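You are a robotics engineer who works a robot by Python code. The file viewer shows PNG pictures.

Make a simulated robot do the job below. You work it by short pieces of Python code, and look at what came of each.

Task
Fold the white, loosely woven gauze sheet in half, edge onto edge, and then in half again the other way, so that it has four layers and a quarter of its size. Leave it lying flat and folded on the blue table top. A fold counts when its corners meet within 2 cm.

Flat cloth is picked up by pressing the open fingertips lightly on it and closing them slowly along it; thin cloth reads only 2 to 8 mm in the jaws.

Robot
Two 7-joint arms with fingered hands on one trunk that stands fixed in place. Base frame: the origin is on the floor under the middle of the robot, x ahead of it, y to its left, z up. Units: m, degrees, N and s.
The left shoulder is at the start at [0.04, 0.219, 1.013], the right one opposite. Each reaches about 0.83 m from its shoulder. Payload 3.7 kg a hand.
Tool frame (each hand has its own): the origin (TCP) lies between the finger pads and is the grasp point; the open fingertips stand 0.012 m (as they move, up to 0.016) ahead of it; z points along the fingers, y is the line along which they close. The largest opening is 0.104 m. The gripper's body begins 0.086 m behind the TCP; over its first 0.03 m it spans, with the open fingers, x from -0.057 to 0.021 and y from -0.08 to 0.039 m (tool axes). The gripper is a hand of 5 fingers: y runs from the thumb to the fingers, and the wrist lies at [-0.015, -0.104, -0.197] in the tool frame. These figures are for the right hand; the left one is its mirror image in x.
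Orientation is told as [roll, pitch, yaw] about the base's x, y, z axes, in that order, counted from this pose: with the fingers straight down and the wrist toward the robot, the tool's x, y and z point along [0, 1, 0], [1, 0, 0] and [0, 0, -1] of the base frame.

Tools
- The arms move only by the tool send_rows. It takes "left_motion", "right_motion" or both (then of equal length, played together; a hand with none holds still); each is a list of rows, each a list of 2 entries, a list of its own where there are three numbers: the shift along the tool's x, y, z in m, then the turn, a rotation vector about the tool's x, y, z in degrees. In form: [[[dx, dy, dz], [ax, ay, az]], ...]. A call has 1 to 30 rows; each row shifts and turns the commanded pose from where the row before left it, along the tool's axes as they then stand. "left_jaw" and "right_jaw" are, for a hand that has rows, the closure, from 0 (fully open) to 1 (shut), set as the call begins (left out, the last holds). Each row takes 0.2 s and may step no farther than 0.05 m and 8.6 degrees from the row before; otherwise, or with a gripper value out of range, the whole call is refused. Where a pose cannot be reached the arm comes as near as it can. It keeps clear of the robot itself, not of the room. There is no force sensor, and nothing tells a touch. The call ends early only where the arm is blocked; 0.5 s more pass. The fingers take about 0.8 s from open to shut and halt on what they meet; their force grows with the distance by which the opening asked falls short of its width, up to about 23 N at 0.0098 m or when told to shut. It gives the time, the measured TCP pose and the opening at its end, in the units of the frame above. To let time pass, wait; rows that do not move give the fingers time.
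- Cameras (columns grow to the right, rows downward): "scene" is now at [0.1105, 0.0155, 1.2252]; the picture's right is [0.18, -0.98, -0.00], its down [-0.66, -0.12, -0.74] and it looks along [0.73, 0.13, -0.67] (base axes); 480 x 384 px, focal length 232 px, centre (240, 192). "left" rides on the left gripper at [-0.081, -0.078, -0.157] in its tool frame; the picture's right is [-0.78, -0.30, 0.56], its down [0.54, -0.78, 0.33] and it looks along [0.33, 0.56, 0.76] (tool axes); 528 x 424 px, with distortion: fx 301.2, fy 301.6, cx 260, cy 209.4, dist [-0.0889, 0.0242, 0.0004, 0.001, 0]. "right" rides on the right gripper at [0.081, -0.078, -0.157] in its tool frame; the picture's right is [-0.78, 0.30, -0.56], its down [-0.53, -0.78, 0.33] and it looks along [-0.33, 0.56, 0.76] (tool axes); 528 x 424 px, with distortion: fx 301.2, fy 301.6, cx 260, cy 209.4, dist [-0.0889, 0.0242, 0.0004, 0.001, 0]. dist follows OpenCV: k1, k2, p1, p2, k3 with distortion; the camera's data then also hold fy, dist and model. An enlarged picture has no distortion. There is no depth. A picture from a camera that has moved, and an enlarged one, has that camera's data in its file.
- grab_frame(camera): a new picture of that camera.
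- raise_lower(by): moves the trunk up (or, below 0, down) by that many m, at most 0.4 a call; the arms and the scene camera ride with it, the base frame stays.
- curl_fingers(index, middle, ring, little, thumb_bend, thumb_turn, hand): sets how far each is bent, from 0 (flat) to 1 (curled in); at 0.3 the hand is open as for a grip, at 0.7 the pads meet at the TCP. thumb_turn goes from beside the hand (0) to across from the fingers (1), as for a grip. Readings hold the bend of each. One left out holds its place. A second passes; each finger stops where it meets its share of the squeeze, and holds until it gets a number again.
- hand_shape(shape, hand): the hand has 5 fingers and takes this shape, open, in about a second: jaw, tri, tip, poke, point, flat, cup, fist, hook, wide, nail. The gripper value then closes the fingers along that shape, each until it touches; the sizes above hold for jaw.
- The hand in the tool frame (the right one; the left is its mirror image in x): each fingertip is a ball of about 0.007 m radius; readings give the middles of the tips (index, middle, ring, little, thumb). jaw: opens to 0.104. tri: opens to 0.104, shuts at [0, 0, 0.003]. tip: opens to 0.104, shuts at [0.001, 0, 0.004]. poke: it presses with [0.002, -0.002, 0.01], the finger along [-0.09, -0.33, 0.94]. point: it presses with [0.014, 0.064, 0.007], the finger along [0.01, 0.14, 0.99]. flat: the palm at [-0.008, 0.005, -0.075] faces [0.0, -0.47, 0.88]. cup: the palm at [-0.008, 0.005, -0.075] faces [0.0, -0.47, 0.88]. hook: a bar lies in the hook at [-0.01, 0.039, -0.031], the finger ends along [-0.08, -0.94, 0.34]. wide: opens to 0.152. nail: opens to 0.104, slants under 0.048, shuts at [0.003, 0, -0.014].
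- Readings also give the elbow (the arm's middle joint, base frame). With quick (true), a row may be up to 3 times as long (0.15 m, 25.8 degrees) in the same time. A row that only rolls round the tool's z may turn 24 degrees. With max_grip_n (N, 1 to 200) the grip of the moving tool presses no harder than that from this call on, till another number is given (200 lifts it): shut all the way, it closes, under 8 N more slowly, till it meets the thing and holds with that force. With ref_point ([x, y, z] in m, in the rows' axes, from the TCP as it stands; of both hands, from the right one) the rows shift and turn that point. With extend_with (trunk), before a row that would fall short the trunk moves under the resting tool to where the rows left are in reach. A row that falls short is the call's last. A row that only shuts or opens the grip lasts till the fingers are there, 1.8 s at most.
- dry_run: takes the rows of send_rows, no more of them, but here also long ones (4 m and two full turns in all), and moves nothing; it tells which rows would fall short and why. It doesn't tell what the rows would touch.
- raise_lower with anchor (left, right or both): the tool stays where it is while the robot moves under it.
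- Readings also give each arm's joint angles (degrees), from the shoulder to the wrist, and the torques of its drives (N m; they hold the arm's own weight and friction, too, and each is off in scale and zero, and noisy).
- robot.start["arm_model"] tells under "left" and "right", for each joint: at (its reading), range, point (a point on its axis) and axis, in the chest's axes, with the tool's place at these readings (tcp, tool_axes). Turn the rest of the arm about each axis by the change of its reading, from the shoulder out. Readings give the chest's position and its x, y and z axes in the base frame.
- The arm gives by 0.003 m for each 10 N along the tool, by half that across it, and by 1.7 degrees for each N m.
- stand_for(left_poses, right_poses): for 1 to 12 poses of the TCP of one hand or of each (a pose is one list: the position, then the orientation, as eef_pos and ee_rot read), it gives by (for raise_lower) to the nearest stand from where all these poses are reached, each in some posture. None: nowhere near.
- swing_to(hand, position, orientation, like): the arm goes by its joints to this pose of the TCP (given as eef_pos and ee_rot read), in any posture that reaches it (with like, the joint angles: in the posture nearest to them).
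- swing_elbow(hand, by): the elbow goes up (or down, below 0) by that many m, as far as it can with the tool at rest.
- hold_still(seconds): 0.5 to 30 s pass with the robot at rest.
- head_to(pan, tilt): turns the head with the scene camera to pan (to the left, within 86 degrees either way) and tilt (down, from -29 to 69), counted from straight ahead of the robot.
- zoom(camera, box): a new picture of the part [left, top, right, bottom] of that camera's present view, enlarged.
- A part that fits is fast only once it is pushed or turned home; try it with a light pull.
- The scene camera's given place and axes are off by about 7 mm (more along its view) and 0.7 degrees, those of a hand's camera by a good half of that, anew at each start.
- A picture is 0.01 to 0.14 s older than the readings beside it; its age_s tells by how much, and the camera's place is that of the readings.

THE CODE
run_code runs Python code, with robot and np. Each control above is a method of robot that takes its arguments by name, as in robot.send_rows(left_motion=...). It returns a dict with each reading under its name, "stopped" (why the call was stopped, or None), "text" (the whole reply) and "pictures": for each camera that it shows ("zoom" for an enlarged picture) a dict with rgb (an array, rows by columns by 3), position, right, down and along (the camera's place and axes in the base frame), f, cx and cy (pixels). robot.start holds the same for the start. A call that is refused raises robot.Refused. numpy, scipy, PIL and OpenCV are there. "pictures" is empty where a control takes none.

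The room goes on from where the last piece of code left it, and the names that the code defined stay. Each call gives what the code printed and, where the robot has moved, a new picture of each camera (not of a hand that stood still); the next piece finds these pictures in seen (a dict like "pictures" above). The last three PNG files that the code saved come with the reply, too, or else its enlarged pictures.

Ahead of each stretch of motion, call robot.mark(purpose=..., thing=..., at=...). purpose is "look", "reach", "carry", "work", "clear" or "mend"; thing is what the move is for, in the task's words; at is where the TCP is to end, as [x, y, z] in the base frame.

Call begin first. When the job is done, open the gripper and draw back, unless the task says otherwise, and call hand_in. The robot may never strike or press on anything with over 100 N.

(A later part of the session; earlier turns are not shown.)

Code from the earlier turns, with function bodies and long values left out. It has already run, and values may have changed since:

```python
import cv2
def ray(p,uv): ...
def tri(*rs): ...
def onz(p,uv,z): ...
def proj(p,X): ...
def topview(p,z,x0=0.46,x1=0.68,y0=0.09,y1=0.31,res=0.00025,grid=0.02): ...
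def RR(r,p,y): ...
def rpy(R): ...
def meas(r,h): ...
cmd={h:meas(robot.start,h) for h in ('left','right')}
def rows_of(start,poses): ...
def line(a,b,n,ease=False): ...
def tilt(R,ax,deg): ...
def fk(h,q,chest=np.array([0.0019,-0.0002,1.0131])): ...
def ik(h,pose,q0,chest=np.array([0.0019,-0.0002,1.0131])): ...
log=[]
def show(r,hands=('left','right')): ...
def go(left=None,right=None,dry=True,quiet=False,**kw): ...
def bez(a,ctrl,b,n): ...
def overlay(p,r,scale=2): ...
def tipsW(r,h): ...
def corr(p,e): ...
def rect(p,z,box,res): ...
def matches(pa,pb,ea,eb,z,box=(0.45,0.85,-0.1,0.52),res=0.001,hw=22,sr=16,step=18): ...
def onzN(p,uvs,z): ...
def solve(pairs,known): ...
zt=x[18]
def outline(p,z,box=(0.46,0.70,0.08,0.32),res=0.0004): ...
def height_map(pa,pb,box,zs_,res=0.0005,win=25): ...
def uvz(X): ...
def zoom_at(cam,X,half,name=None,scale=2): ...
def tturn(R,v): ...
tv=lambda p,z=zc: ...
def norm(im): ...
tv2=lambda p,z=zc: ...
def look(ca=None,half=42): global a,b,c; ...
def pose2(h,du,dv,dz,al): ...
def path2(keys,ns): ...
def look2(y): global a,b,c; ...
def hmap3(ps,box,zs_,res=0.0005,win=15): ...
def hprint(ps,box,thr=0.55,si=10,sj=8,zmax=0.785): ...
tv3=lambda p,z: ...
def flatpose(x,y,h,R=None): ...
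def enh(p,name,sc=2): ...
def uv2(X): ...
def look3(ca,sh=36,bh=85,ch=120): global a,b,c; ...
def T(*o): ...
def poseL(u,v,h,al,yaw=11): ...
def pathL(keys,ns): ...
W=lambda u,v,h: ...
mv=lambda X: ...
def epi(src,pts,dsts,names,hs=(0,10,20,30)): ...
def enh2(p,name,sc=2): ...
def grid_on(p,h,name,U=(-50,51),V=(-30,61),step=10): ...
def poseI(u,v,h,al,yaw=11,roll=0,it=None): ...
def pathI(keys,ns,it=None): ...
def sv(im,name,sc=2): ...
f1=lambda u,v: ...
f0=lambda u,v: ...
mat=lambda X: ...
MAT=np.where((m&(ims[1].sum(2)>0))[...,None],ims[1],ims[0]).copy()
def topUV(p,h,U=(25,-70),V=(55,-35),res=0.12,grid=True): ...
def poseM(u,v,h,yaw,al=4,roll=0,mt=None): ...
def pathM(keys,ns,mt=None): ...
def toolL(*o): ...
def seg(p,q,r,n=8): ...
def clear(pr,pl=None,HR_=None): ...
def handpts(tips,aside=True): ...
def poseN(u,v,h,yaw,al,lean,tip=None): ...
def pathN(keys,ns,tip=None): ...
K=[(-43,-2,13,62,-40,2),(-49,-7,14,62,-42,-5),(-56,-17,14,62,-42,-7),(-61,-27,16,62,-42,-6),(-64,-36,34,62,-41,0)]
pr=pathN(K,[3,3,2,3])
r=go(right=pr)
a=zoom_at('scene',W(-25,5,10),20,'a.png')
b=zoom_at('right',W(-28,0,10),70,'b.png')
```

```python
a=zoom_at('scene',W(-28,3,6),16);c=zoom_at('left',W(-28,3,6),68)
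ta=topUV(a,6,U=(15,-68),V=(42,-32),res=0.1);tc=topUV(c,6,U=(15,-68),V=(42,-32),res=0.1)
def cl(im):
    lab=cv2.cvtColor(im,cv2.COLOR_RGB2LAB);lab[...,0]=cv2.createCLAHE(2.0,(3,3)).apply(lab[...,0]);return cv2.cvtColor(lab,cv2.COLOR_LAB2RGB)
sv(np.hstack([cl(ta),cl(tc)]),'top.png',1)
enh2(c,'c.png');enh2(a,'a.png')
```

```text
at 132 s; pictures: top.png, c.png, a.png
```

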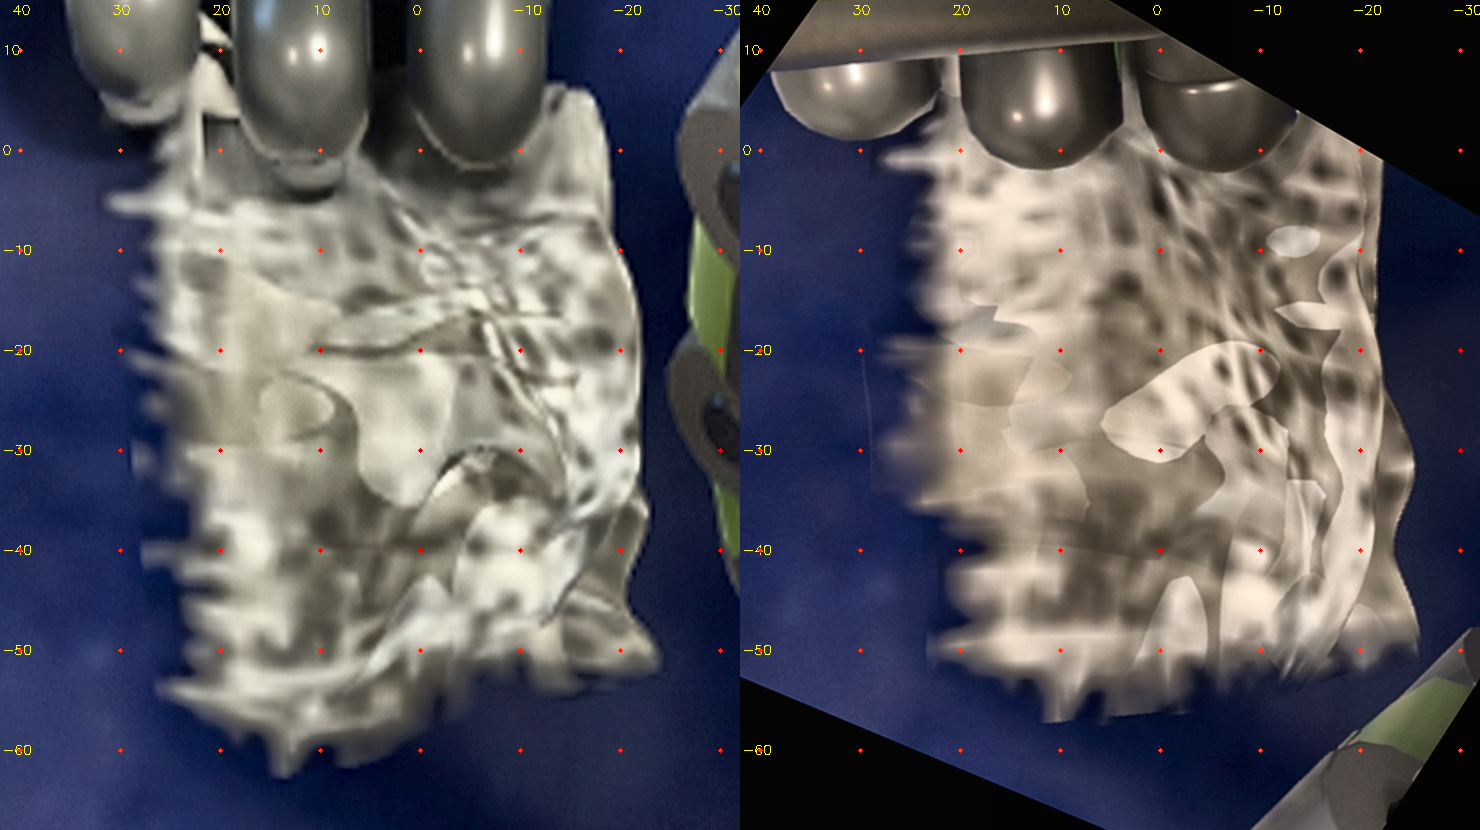

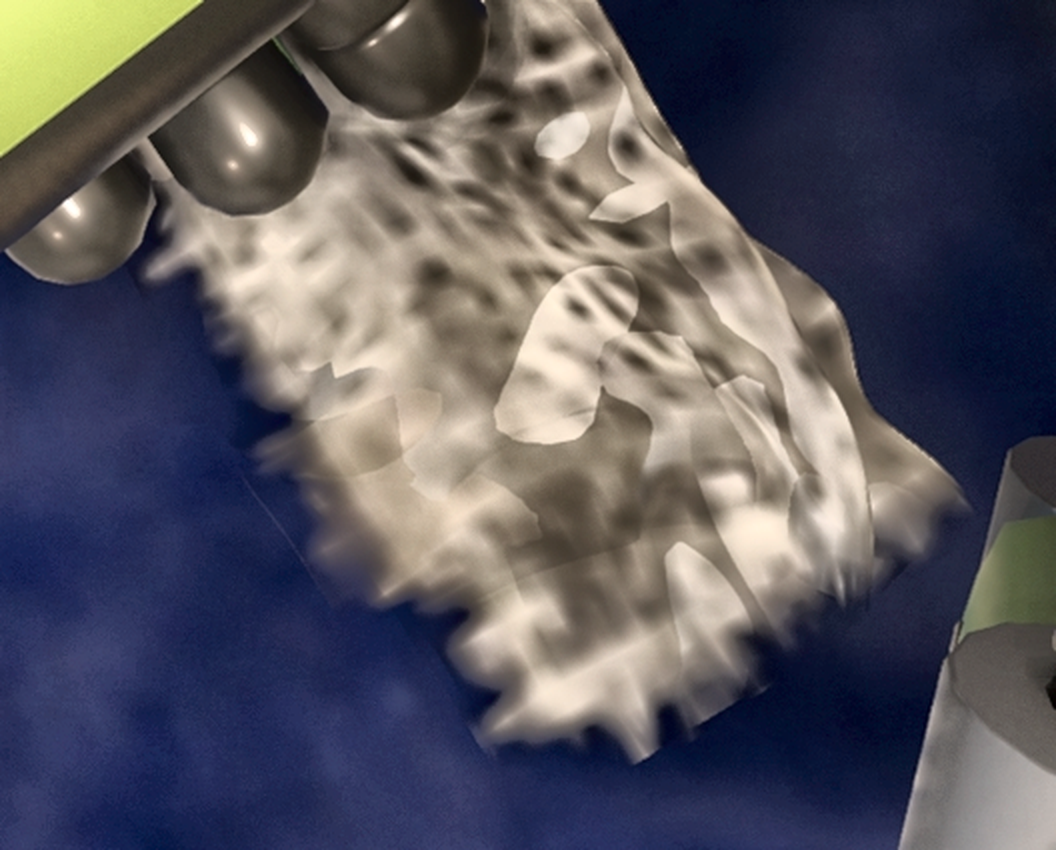

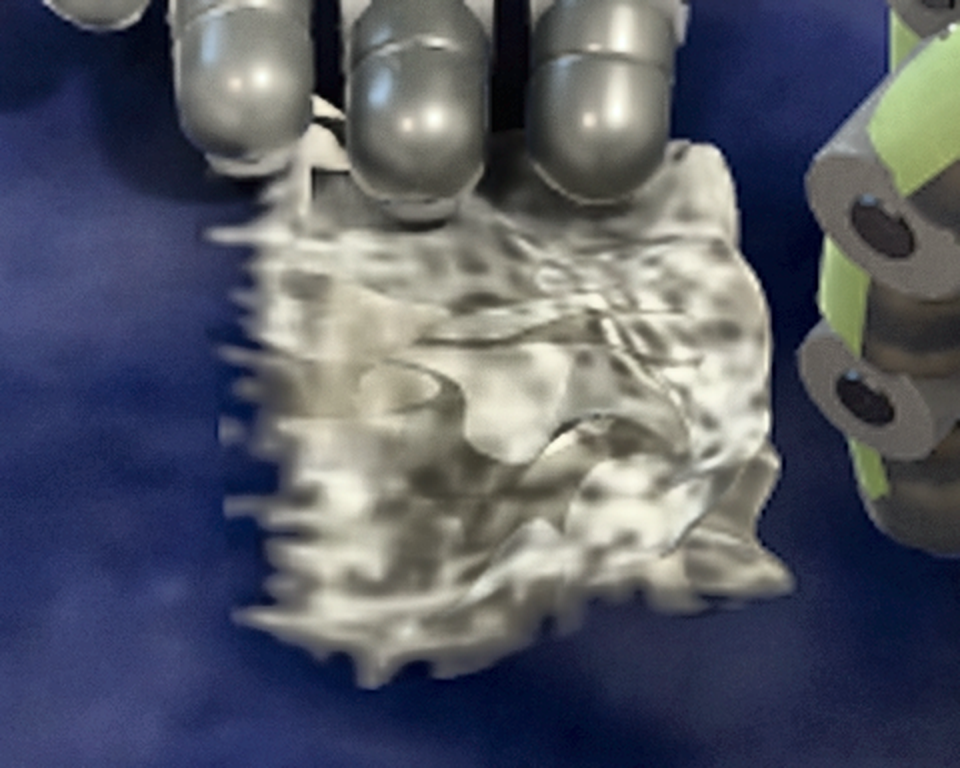

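```python
b=zoom_at('right',W(-45,6,6),44);enh2(b,'b.png');grid_on(b,5,'d.png',U=(-60,-9),V=(-30,41));print(uv2(b['position']))
```

```text
[[-220.6 -112.5   98. ]]
at 132 s; pictures: b.png, d.png
```

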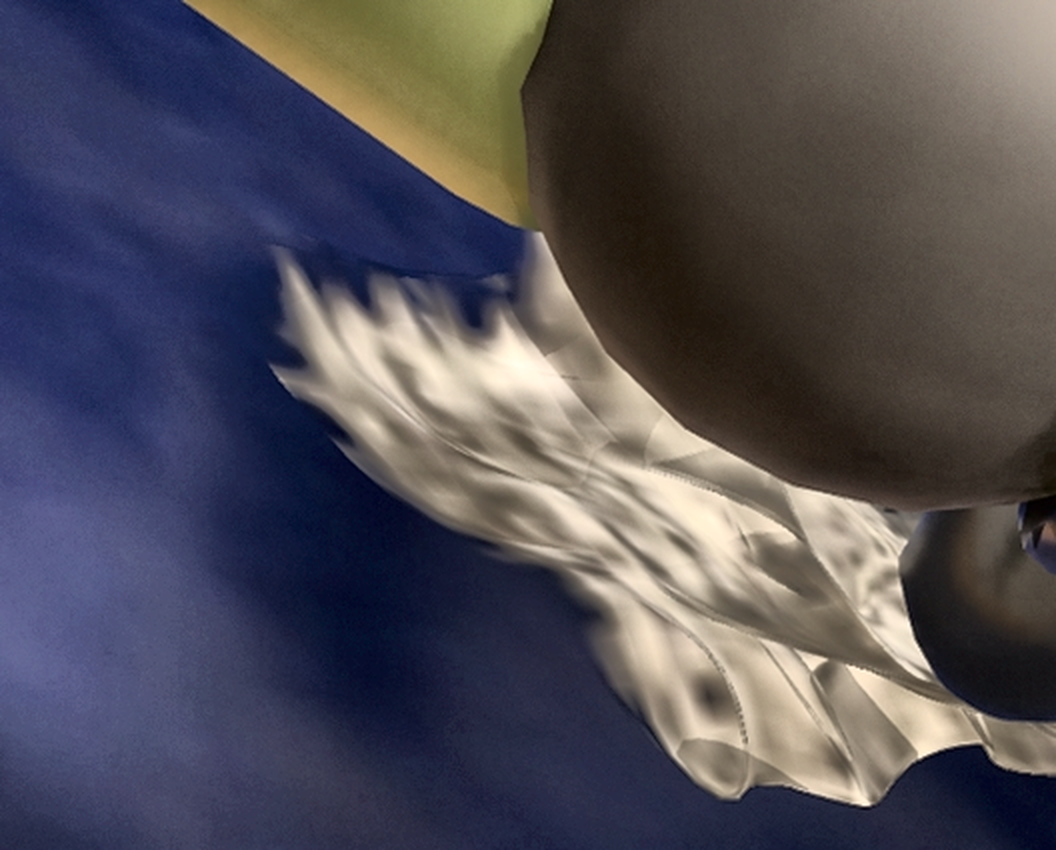

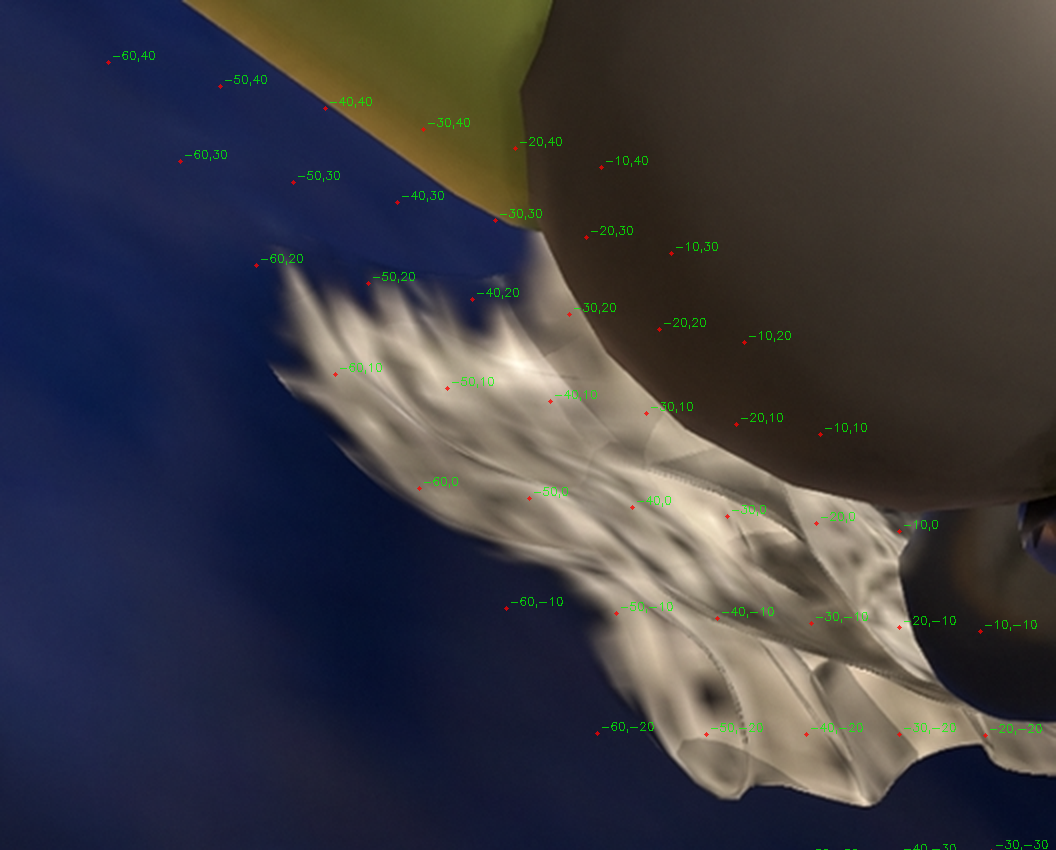

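```python
def quad(name,res=0.1,L=76,Wd=62):
    du=np.arange(L-6,-6,-res);dv=np.arange(-6,Wd-6,res);DV,DU=np.meshgrid(dv,du)   # distance from the open end / from the free edge
    s={'NT':DU,'NL':DU,'FT':141-DU,'FL':139-DU}[name];t={'NT':103-DV,'NL':DV,'FT':103-DV,'FL':DV}[name]
    im=cv2.remap(MAT,((110-t)/0.167).astype(np.float32),((150-s)/0.167).astype(np.float32),cv2.INTER_CUBIC).copy()
    cv2.putText(im,name,(10,30),0,1,(255,255,0),2)
    for k in range(0,70,10): cv2.putText(im,str(k),(2,int((L-6-k)/res)+4),0,0.45,(255,255,0),1)
    for k in range(0,56,10): cv2.putText(im,str(k),(int((k+6)/res)-6,im.shape[0]-6),0,0.45,(255,255,0),1)
    return im
tc=topUV(c,6,U=(14,-62),V=(34,-28),res=0.1,grid=True);ta=topUV(a,6,U=(12,-64),V=(34,-28),res=0.1)
sv(np.vstack([np.hstack([cl(tc),cl(quad('NT')),cl(quad('NL'))]),np.hstack([cl(ta),cl(quad('FT')),cl(quad('FL'))])]),'top.png',1)
```

```text
at 132 s; pictures: top.png
```

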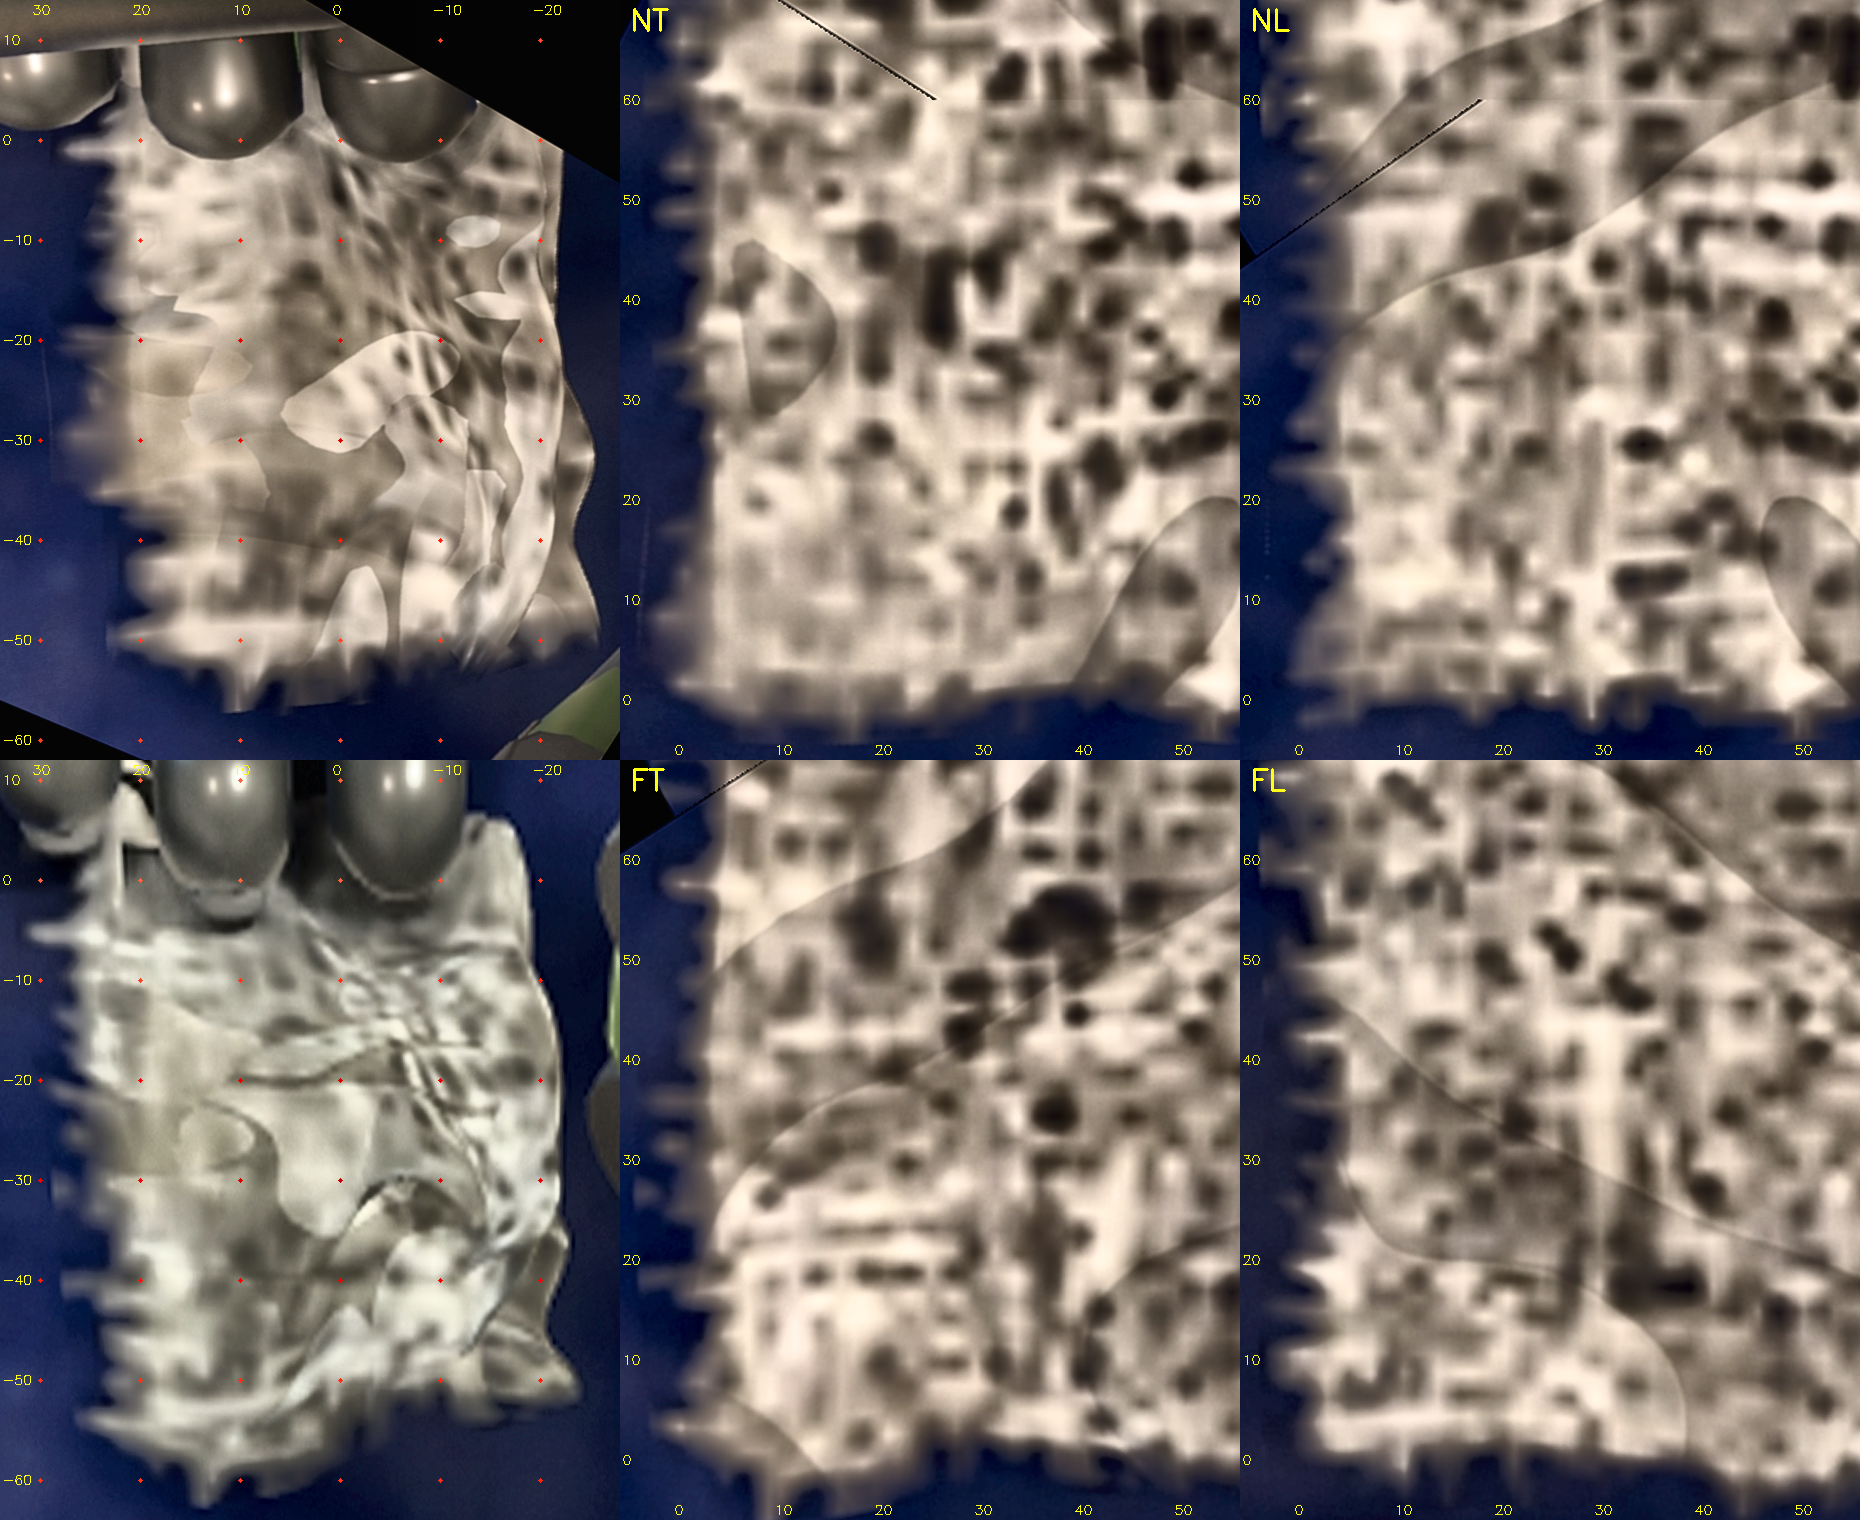

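```python
def hmapUV(ps,hs=np.arange(0,24,0.5),U=(15,-65),V=(35,-30),res=0.25,win=2.2):
    sc=[]
    for h in hs:
        G=[]
        for p in ps:
            g=topUV(p,h,U,V,res,grid=False).astype(np.float32).mean(2);ok=(g>0).astype(np.float32);g=np.log(g+10);g=cv2.GaussianBlur(g,(0,0),0.6/res)-cv2.GaussianBlur(g,(0,0),2.5/res);G.append(g*ok)
        bx=lambda t:cv2.GaussianBlur(t,(0,0),win/res)
        s=0;n=0
        for i in range(len(G)):
            for j in range(i+1,len(G)): s=s+bx(G[i]*G[j])/np.sqrt(bx(G[i]**2)*bx(G[j]**2)+1e-9);n+=1
        sc.append(s/n)
    sc=np.array(sc);H=np.array(hs)[sc.argmax(0)];Q=sc.max(0)
    us=np.arange(U[0],U[1],-res);vs=np.arange(V[0],V[1],-res)
    print('     '+' '.join(f'{v:3.0f}' for v in vs[8::16]))
    for i in range(8,len(us),16): print(f'{us[i]:4.0f} '+' '.join(f'{h:3.0f}' if q>0.6 else '  .' for h,q in zip(H[i,8::16],Q[i,8::16])))
    return H,Q
H,Q=hmapUV([a,c])
sv(np.hstack([topUV(a,9,U=(12,-64),V=(34,-28),res=0.1),topUV(c,9,U=(12,-64),V=(34,-28),res=0.1),topUV(b,9,U=(12,-64),V=(34,-28),res=0.1)]),'top.png',1)
```

```text
33  29  25  21  17  13   9   5   1  -3  -7 -11 -15 -19 -23 -27
  13   .   .   .   .   .   .   .   .   .  19  20   .  23   .   .   .
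   9   .   .  14   .   .   .  10   .   .   .  20  22  24   .   .   .
   5   .  14  14   2   .   .  10  12  14   .  10   .  24   .   .   .
   1  12   7   .   .   2   8   .   .   .   .   .   .   8   .   .   .
  -3   8   2   .   .   2   2   2   2   .   .   .   .   .   .   .   .
  -7   1   1   .   .   4   .  20   .   .   .   .   .   .   .   .   .
 -11   0   0   .   .   .   .   .   .   .   .   .   .   .   4   4   .
 -15   0   .   .   2  11   .   .   .   .   .   .   .   .   6   6   .
 -19   .   .   .   .  11  11   .   .   .   .   .   .   .   6   6   6
 -23   5   .   .   .   7   .   .   .   8   .   .   .   .   5   4   .
 -27   .   .   .   4   7   2   .   .   6   .   .   .   0   2   2   0
 -31   8   .   .   4   0   .   .   .   .  12   .   .   .   2   0   0
 -35   .   .   .   .   0   .   .   .   .   .   .   .   .   .   .   .
 -39   1   1  16   .   .   2   .   .   6   6  12   .   .   .   .   1
 -43   0   1   2   2   2   2   .   .   .   .   .   .   .   1   1   2
 -47   0   2   2   2   2   2   .   .   6   6   .   .   .   4   2   2
 -51   8   .   2   2   2   2   .   .   7   .   6   6   4   .   .   .
 -55   9   .   2   2   2   .   .   .   .   .   6   5   4   5   .   .
 -59   2   .   .   0  10  10   .   2   3   4   .   .   .   .   .   .
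 -63   .   .   .   0   0   1   1   2   2   0   0   .   .   .   .   .
at 132 s; pictures: top.png
```

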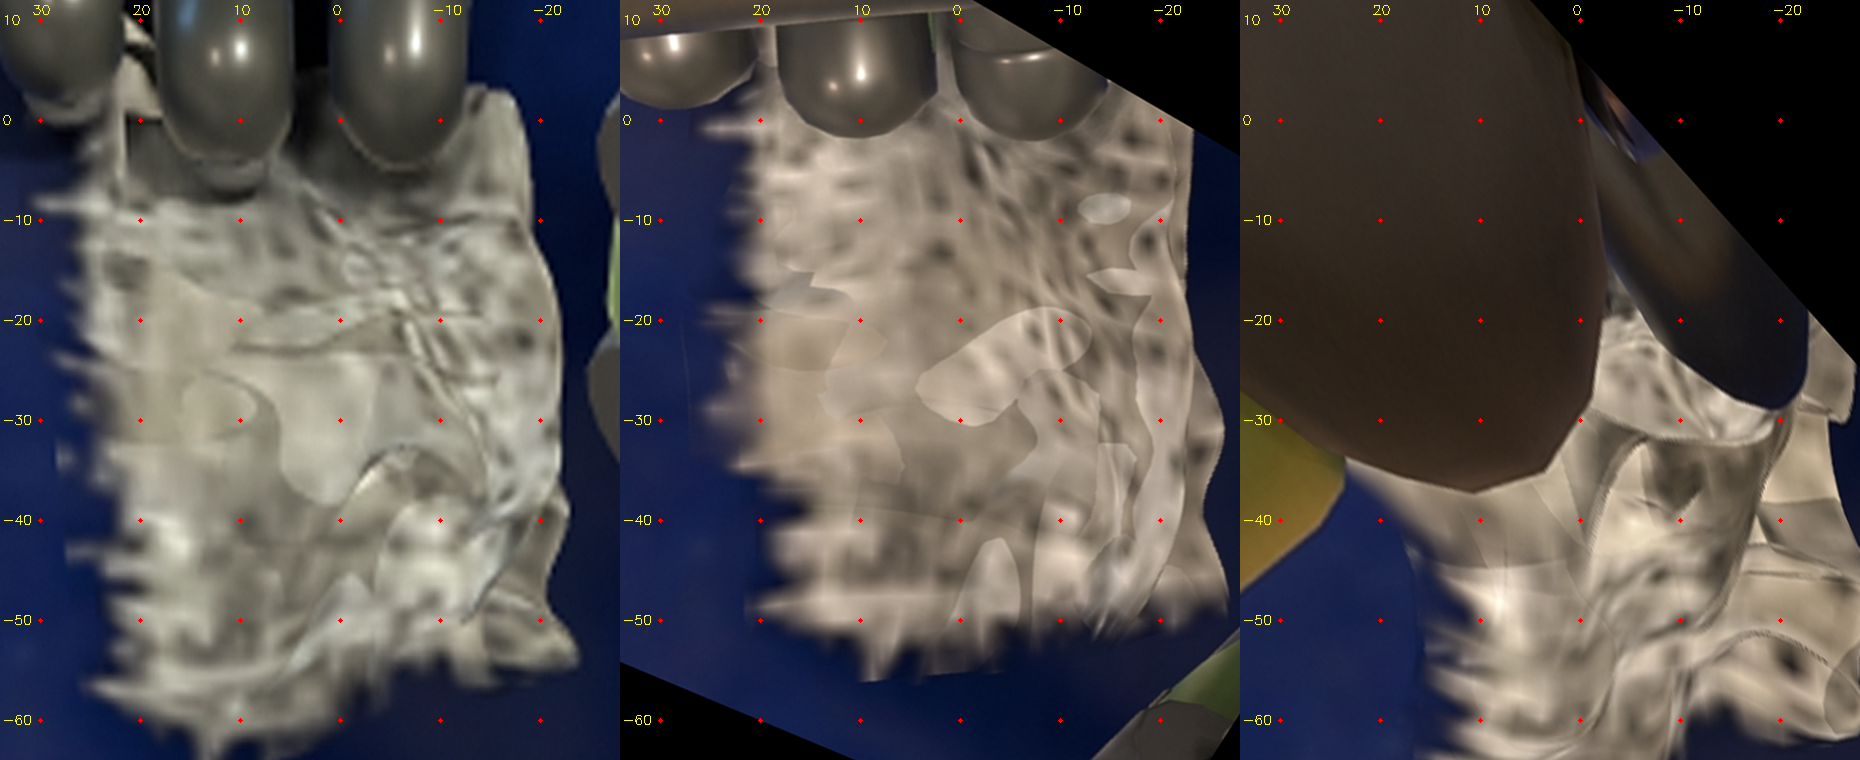

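```python
K=[(-64,-36,34,62,-41,0),(-55,-5,40,42,-43,-2),(-33,20,40,18,-45,-5)]
pr=bez(cmd['right'],[poseN(-58,5,46,40,-43,-2)[0]],poseN(*K[-1]),9)
nx=pathN([K[-1],(-25,20,22,15,-45,-6),(-25,20,10,15,-45,-6),(-48,18,10,15,-45,-6)],[2,3,5])
print([clear(P)[0] for P in pr+nx])
print(robot.dry_run(right_motion=rows_of(cmd['right'],pr+nx))['text'])
for P in (pr[-1],nx[4],nx[-1]): print(uv2(P[0]+np.array(log[-1]['right_fingertips'])@P[1].T).round(1).tolist(),'cam',uv2(P[0]+P[1]@np.array([0.081,-0.078,-0.157])).round(),'wrist',uv2(P[0]+P[1]@np.array([-0.015,-0.104,-0.197])).round())
assert min(clear(P)[0] for P in pr+nx)>4
robot.mark(purpose="reach",thing="gauze sheet",at=list(map(float,nx[4][0])))
r=go(right=pr)
print(uv2(tipsW(r,'right')))
b=zoom_at('right',W(-40,2,6),60,'b.png');enh2(b,'d.png');grid_on(b,5,'e.png',U=(-60,-9),V=(-30,41))
```

```text
[30, 29, 30, 30, 31, 32, 32, 32, 32, 24, 16, 15, 14, 13, 18, 23, 27, 32, 36]
every row is in reach
right fingertips at the last pose, as now bent (base frame): [[0.52, 0.132, 0.759], [0.524, 0.117, 0.759], [0.524, 0.101, 0.76], [0.525, 0.085, 0.769], [0.458, 0.205, 0.801]]
[[-33.0, 20.0, 40.0], [-30.6, 4.3, 40.0], [-33.4, -11.2, 41.3], [-34.7, -27.0, 50.8], [-84.6, 101.1, 80.2]] cam [[-204.   70.  102.]] wrist [[-238.  -31.  104.]]
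[[-25.0, 20.0, 10.0], [-23.5, 4.2, 9.8], [-27.0, -11.2, 10.8], [-29.2, -27.0, 20.0], [-72.2, 103.0, 51.8]] cam [[-193.   78.   74.]] wrist [[-233.  -21.   74.]]
[[-48.0, 18.0, 10.0], [-46.5, 2.2, 9.8], [-50.0, -13.2, 10.8], [-52.2, -29.0, 20.0], [-95.2, 101.0, 51.8]] cam [[-216.   76.   74.]] wrist [[-256.  -23.   74.]]
t 135.2 stopped None
right pos [0.5374 0.134  0.7898] err mm [ 0.  -0.2 -0.6] rot [7.1, -45.2, 12.8] w 0.0882 bend [0.74, 0.74, 0.74, 0.73, 0.55, 0.12]
   tips tool [[0.0049, -0.002, -0.0017], [-0.0104, -0.0013, -0.0039], [-0.0258, -0.0021, -0.0075], [0.0949, -0.0082, -0.0539]] tip z [0.79   0.7907 0.7913 0.8007 0.8299]
   q [28.0, -3.5, -52.8, 97.9, -33.8, -52.8, 53.8] tau [10.14, -5.69, 2.08, 5.66, -0.6, 0.88, -0.05]
[[-33.   19.8  39.4]
 [-32.2   4.4  40.1]
 [-33.5 -11.4  40.7]
 [-35.  -27.1  50.1]
 [-84.6 101.1  79.3]]
at 135 s; pictures: scene, right, b.png, d.png, e.png
```

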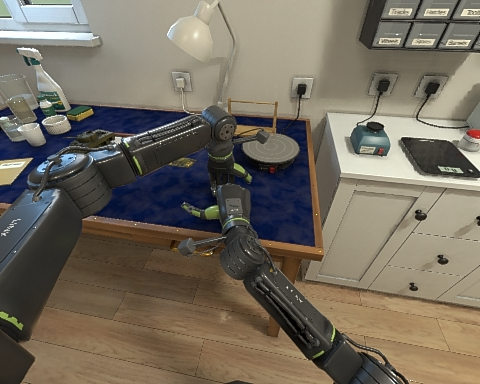

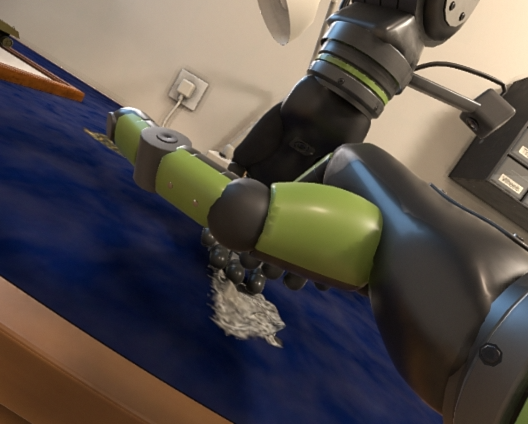

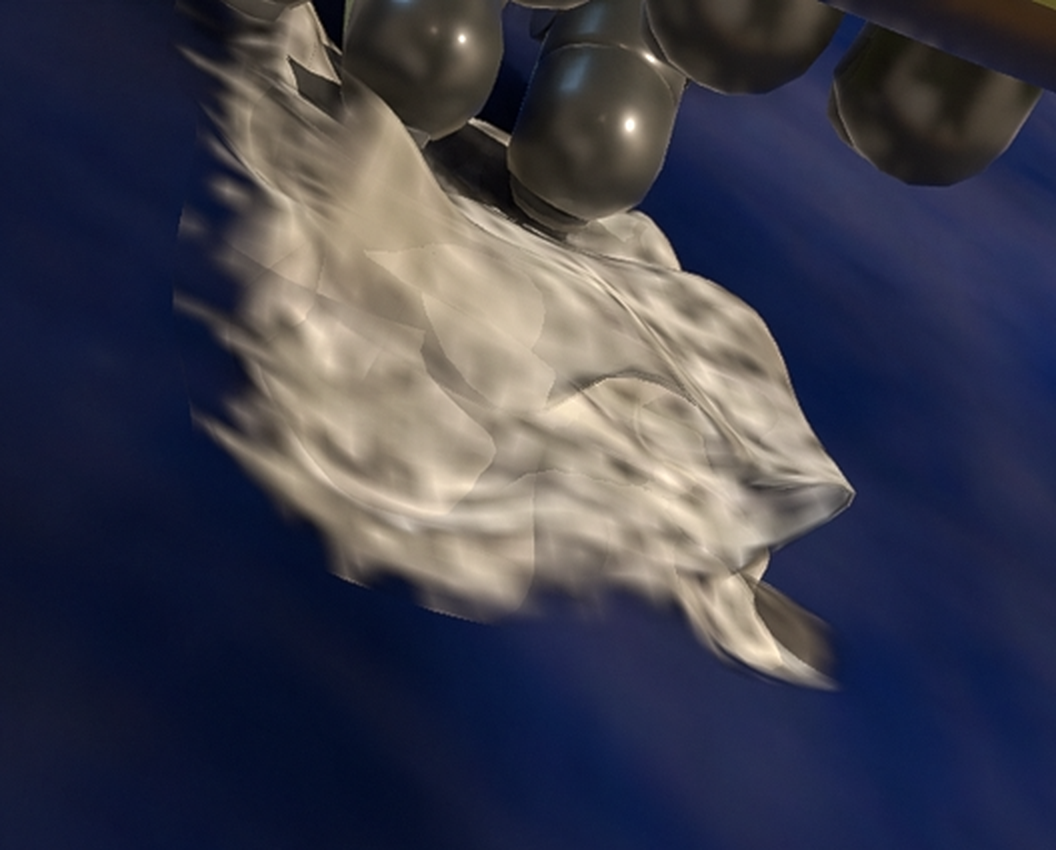

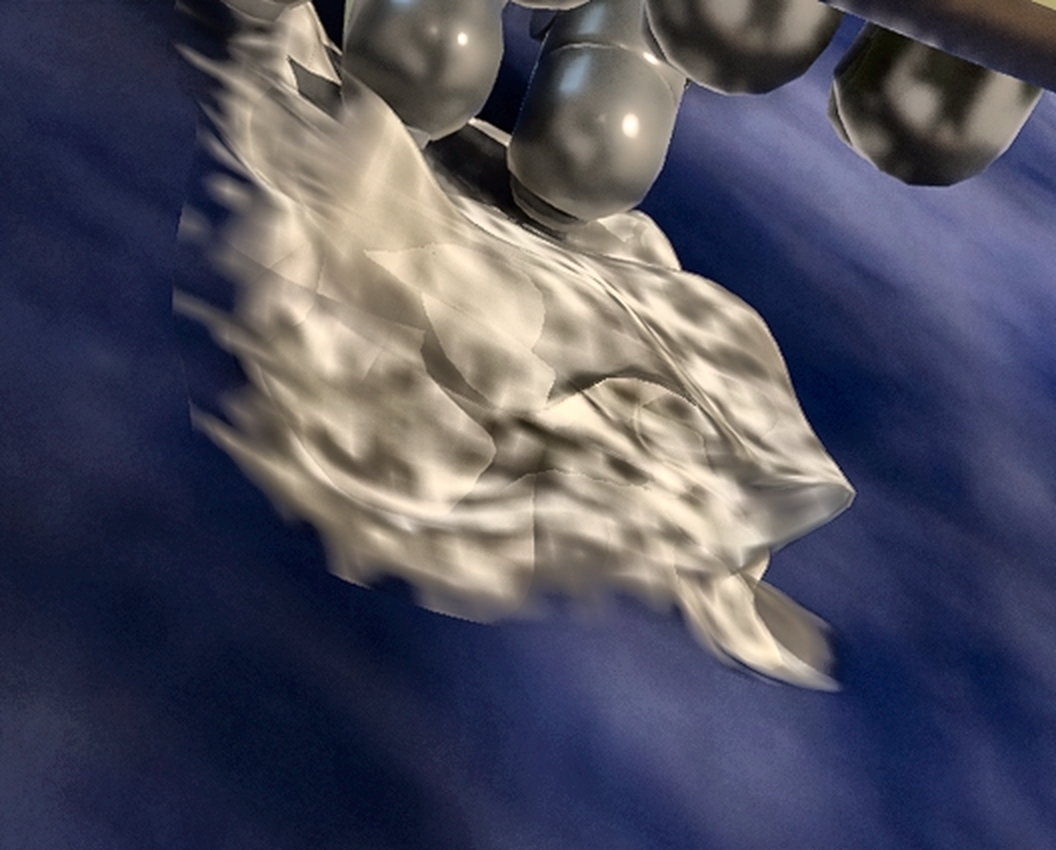

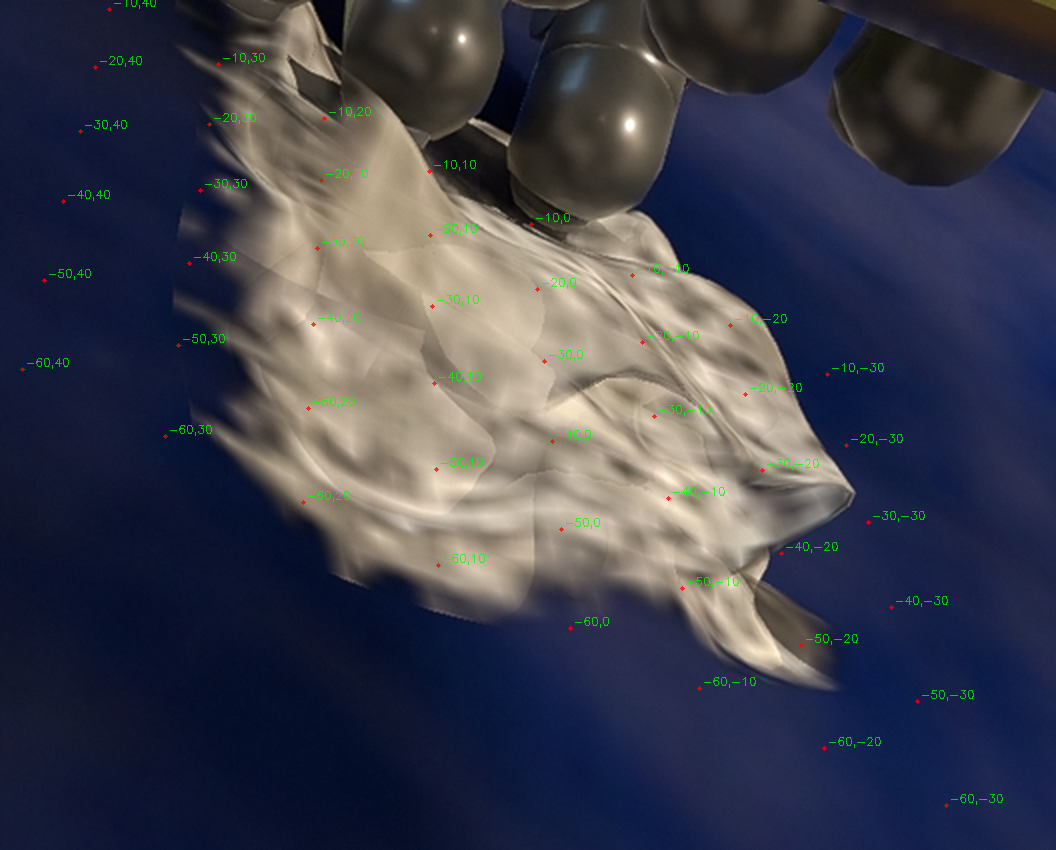

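```python
print('NT',T((b,(352,85)),(c,(372,607))),T((b,(352,85)),(a,(330,280))),T((b,(345,75)),(c,(335,603))))
print('arch',T((b,(630,376)),(a,(600,415))))
print('crease peak',T((b,(853,490)),(a,(768,400))),T((b,(853,490)),(c,(850,440))))
print('far crease end',T((b,(838,688)),(a,(793,585)),(c,(970,510))))
for h in (2,4,6): print(h,[uv2(onz(b,np.array(q)/2,zt+h/1000))[0].tolist() for q in [(245,255),(320,292),(420,330),(195,415),(335,575)]])
b2=zoom_at('right',W(-33,18,6),30);enh2(b2,'d.png')
```

```text
NT (array([-32.1,  22.2,  17. ]), array([3.2, 3.2])) (array([-14.7,  19.9,  10.2]), array([1.1, 1.1])) (array([-30.7,  23.7,  17.4]), array([2.1, 2.1]))
arch (array([-30.7,  -6.2,   7.3]), array([0.2, 0.2]))
crease peak (array([-35.2, -22.9,  11.2]), array([1.8, 1.8])) (array([-39.8, -22.1,  11.9]), array([0.2, 0.2]))
far crease end (array([-50.6, -24.3,   4.2]), array([0.7, 0.9, 0.9]))
2 [[-30.1, 24.5, 2.0], [-30.1, 18.0, 2.0], [-28.6, 9.3, 2.0], [-51.7, 26.9, 2.0], [-61.1, 15.9, 2.0]]
4 [[-33.7, 25.4, 4.0], [-33.7, 19.1, 4.0], [-32.2, 10.5, 4.0], [-54.9, 27.7, 4.0], [-64.1, 17.0, 4.0]]
6 [[-37.3, 26.3, 6.0], [-37.3, 20.1, 6.0], [-35.9, 11.8, 6.0], [-58.1, 28.6, 6.0], [-67.0, 18.1, 6.0]]
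at 135 s; pictures: d.png
```

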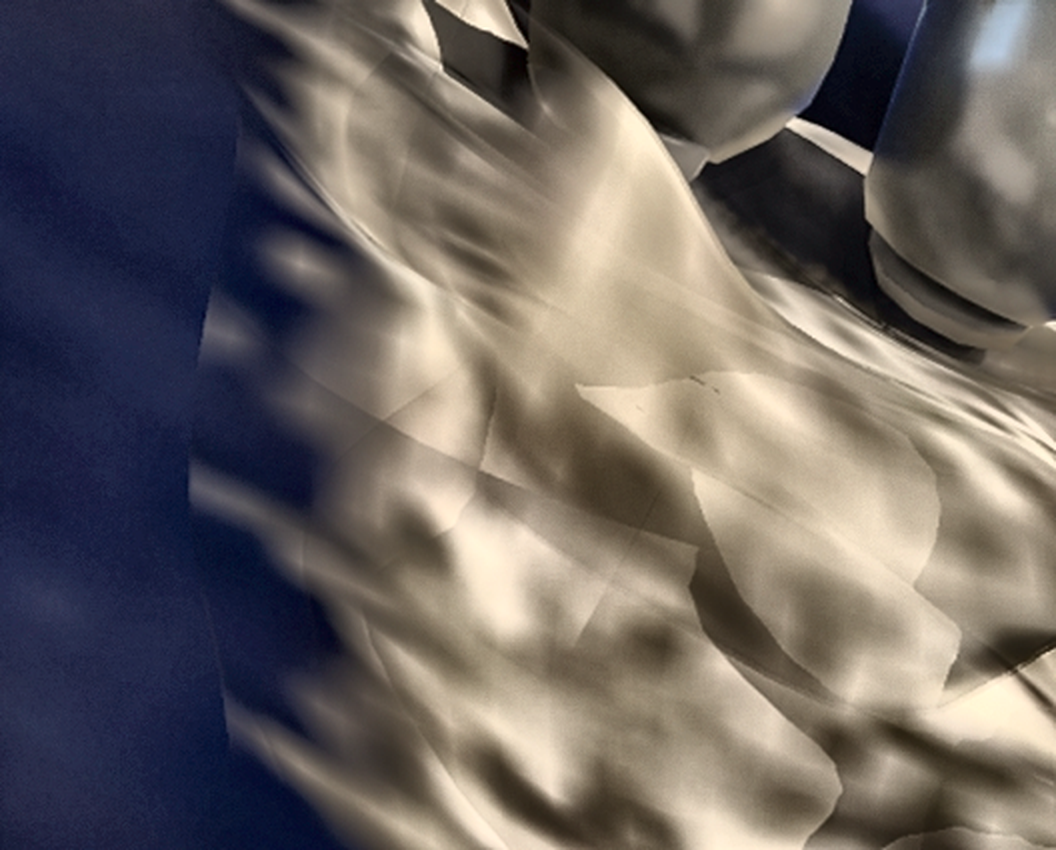

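```python
b2=zoom_at('right',W(-41,-3,6),34);sv(b2['rgb'],'b.png');enh2(b2,'d.png');sv(cl(topUV(b,5,U=(0,-64),V=(34,-28),res=0.08)),'top.png',1)
```

```text
at 135 s; pictures: b.png, d.png, top.png
```

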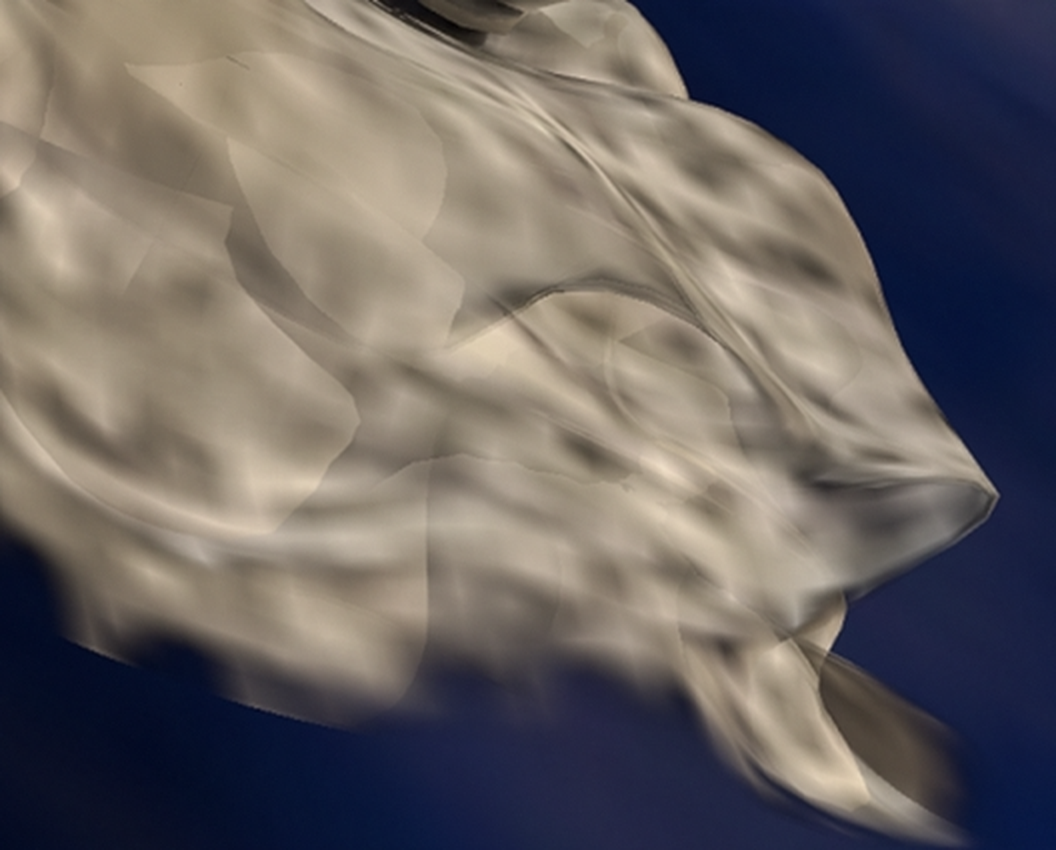

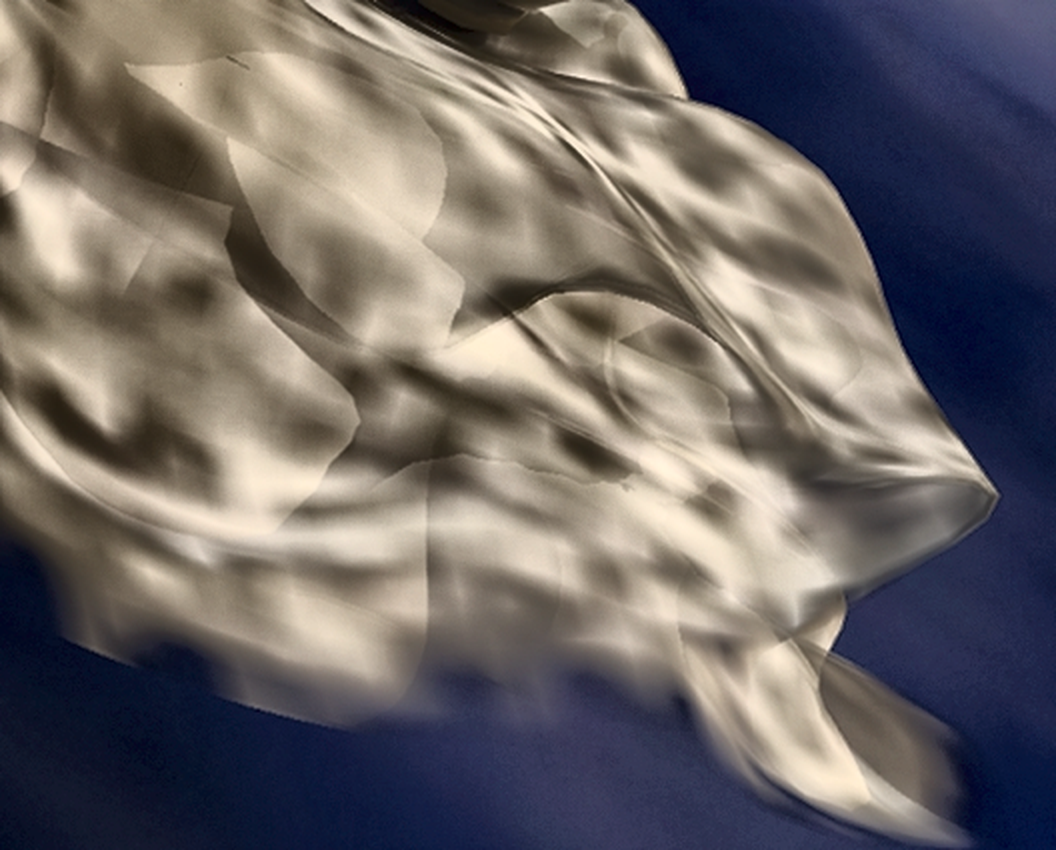

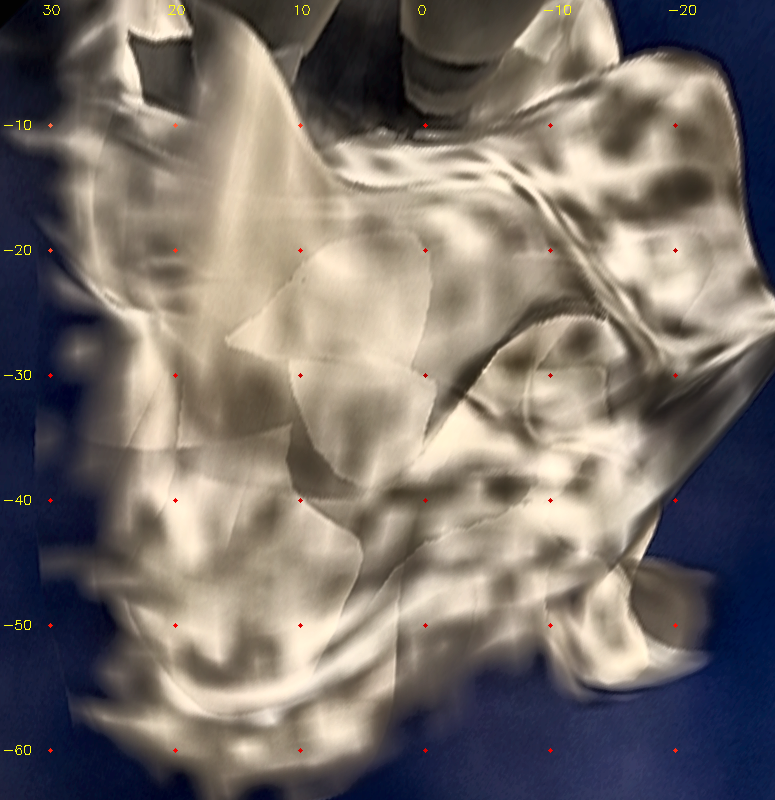

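```python
K=[(-33,20,40,18,-45,-5),(-23,15,24,15,-45,-7),(-25,18,11,15,-45,-7),(-40,16,11,15,-45,-7)]
pr=pathN(K,[3,3,4])
print([clear(P)[0] for P in pr])
robot.mark(purpose="work",thing="gauze sheet",at=list(map(float,pr[-1][0])))
r=go(right=pr)
print(uv2(tipsW(r,'right')));print(uv2(tipsW(r,'left')))
b=zoom_at('right',W(-42,5,6),60,'b.png');c=zoom_at('left',W(-20,3,6),80,'c.png');sv(cl(topUV(c,6,U=(15,-68),V=(42,-32),res=0.1)),'top.png',1)
```

```text
[27, 21, 15, 14, 13, 14, 17, 21, 24, 28]
t 137.5 stopped None
right pos [0.532  0.1278 0.7614] err mm [ 0.9 -0.9  0.2] rot [10.1, -44.5, 8.0] w 0.0882 bend [0.74, 0.74, 0.74, 0.73, 0.55, 0.12]
   tips tool [[0.0049, -0.002, -0.0017], [-0.0106, -0.0008, -0.0026], [-0.0258, -0.0021, -0.0075], [0.0949, -0.0082, -0.0539]] tip z [0.7618 0.7613 0.762  0.7708 0.8054]
   q [28.8, -0.3, -58.4, 96.2, -38.6, -55.4, 65.9] tau [10.44, -5.42, 2.34, 5.64, -0.71, 0.51, -0.08]
[[-39.3  14.9  11.2]
 [-37.9  -0.6  10.7]
 [-41.2 -16.3  11.3]
 [-43.3 -32.3  20.2]
 [-86.6  96.9  54.8]]
[[  6.   -4.9   7.2]
 [  5.7  12.5   8. ]
 [  8.3  28.4  10.7]
 [ 17.2  42.3  19.4]
 [ 49.3 -56.1  41.3]]
at 138 s; pictures: scene, right, b.png, c.png, top.png
```

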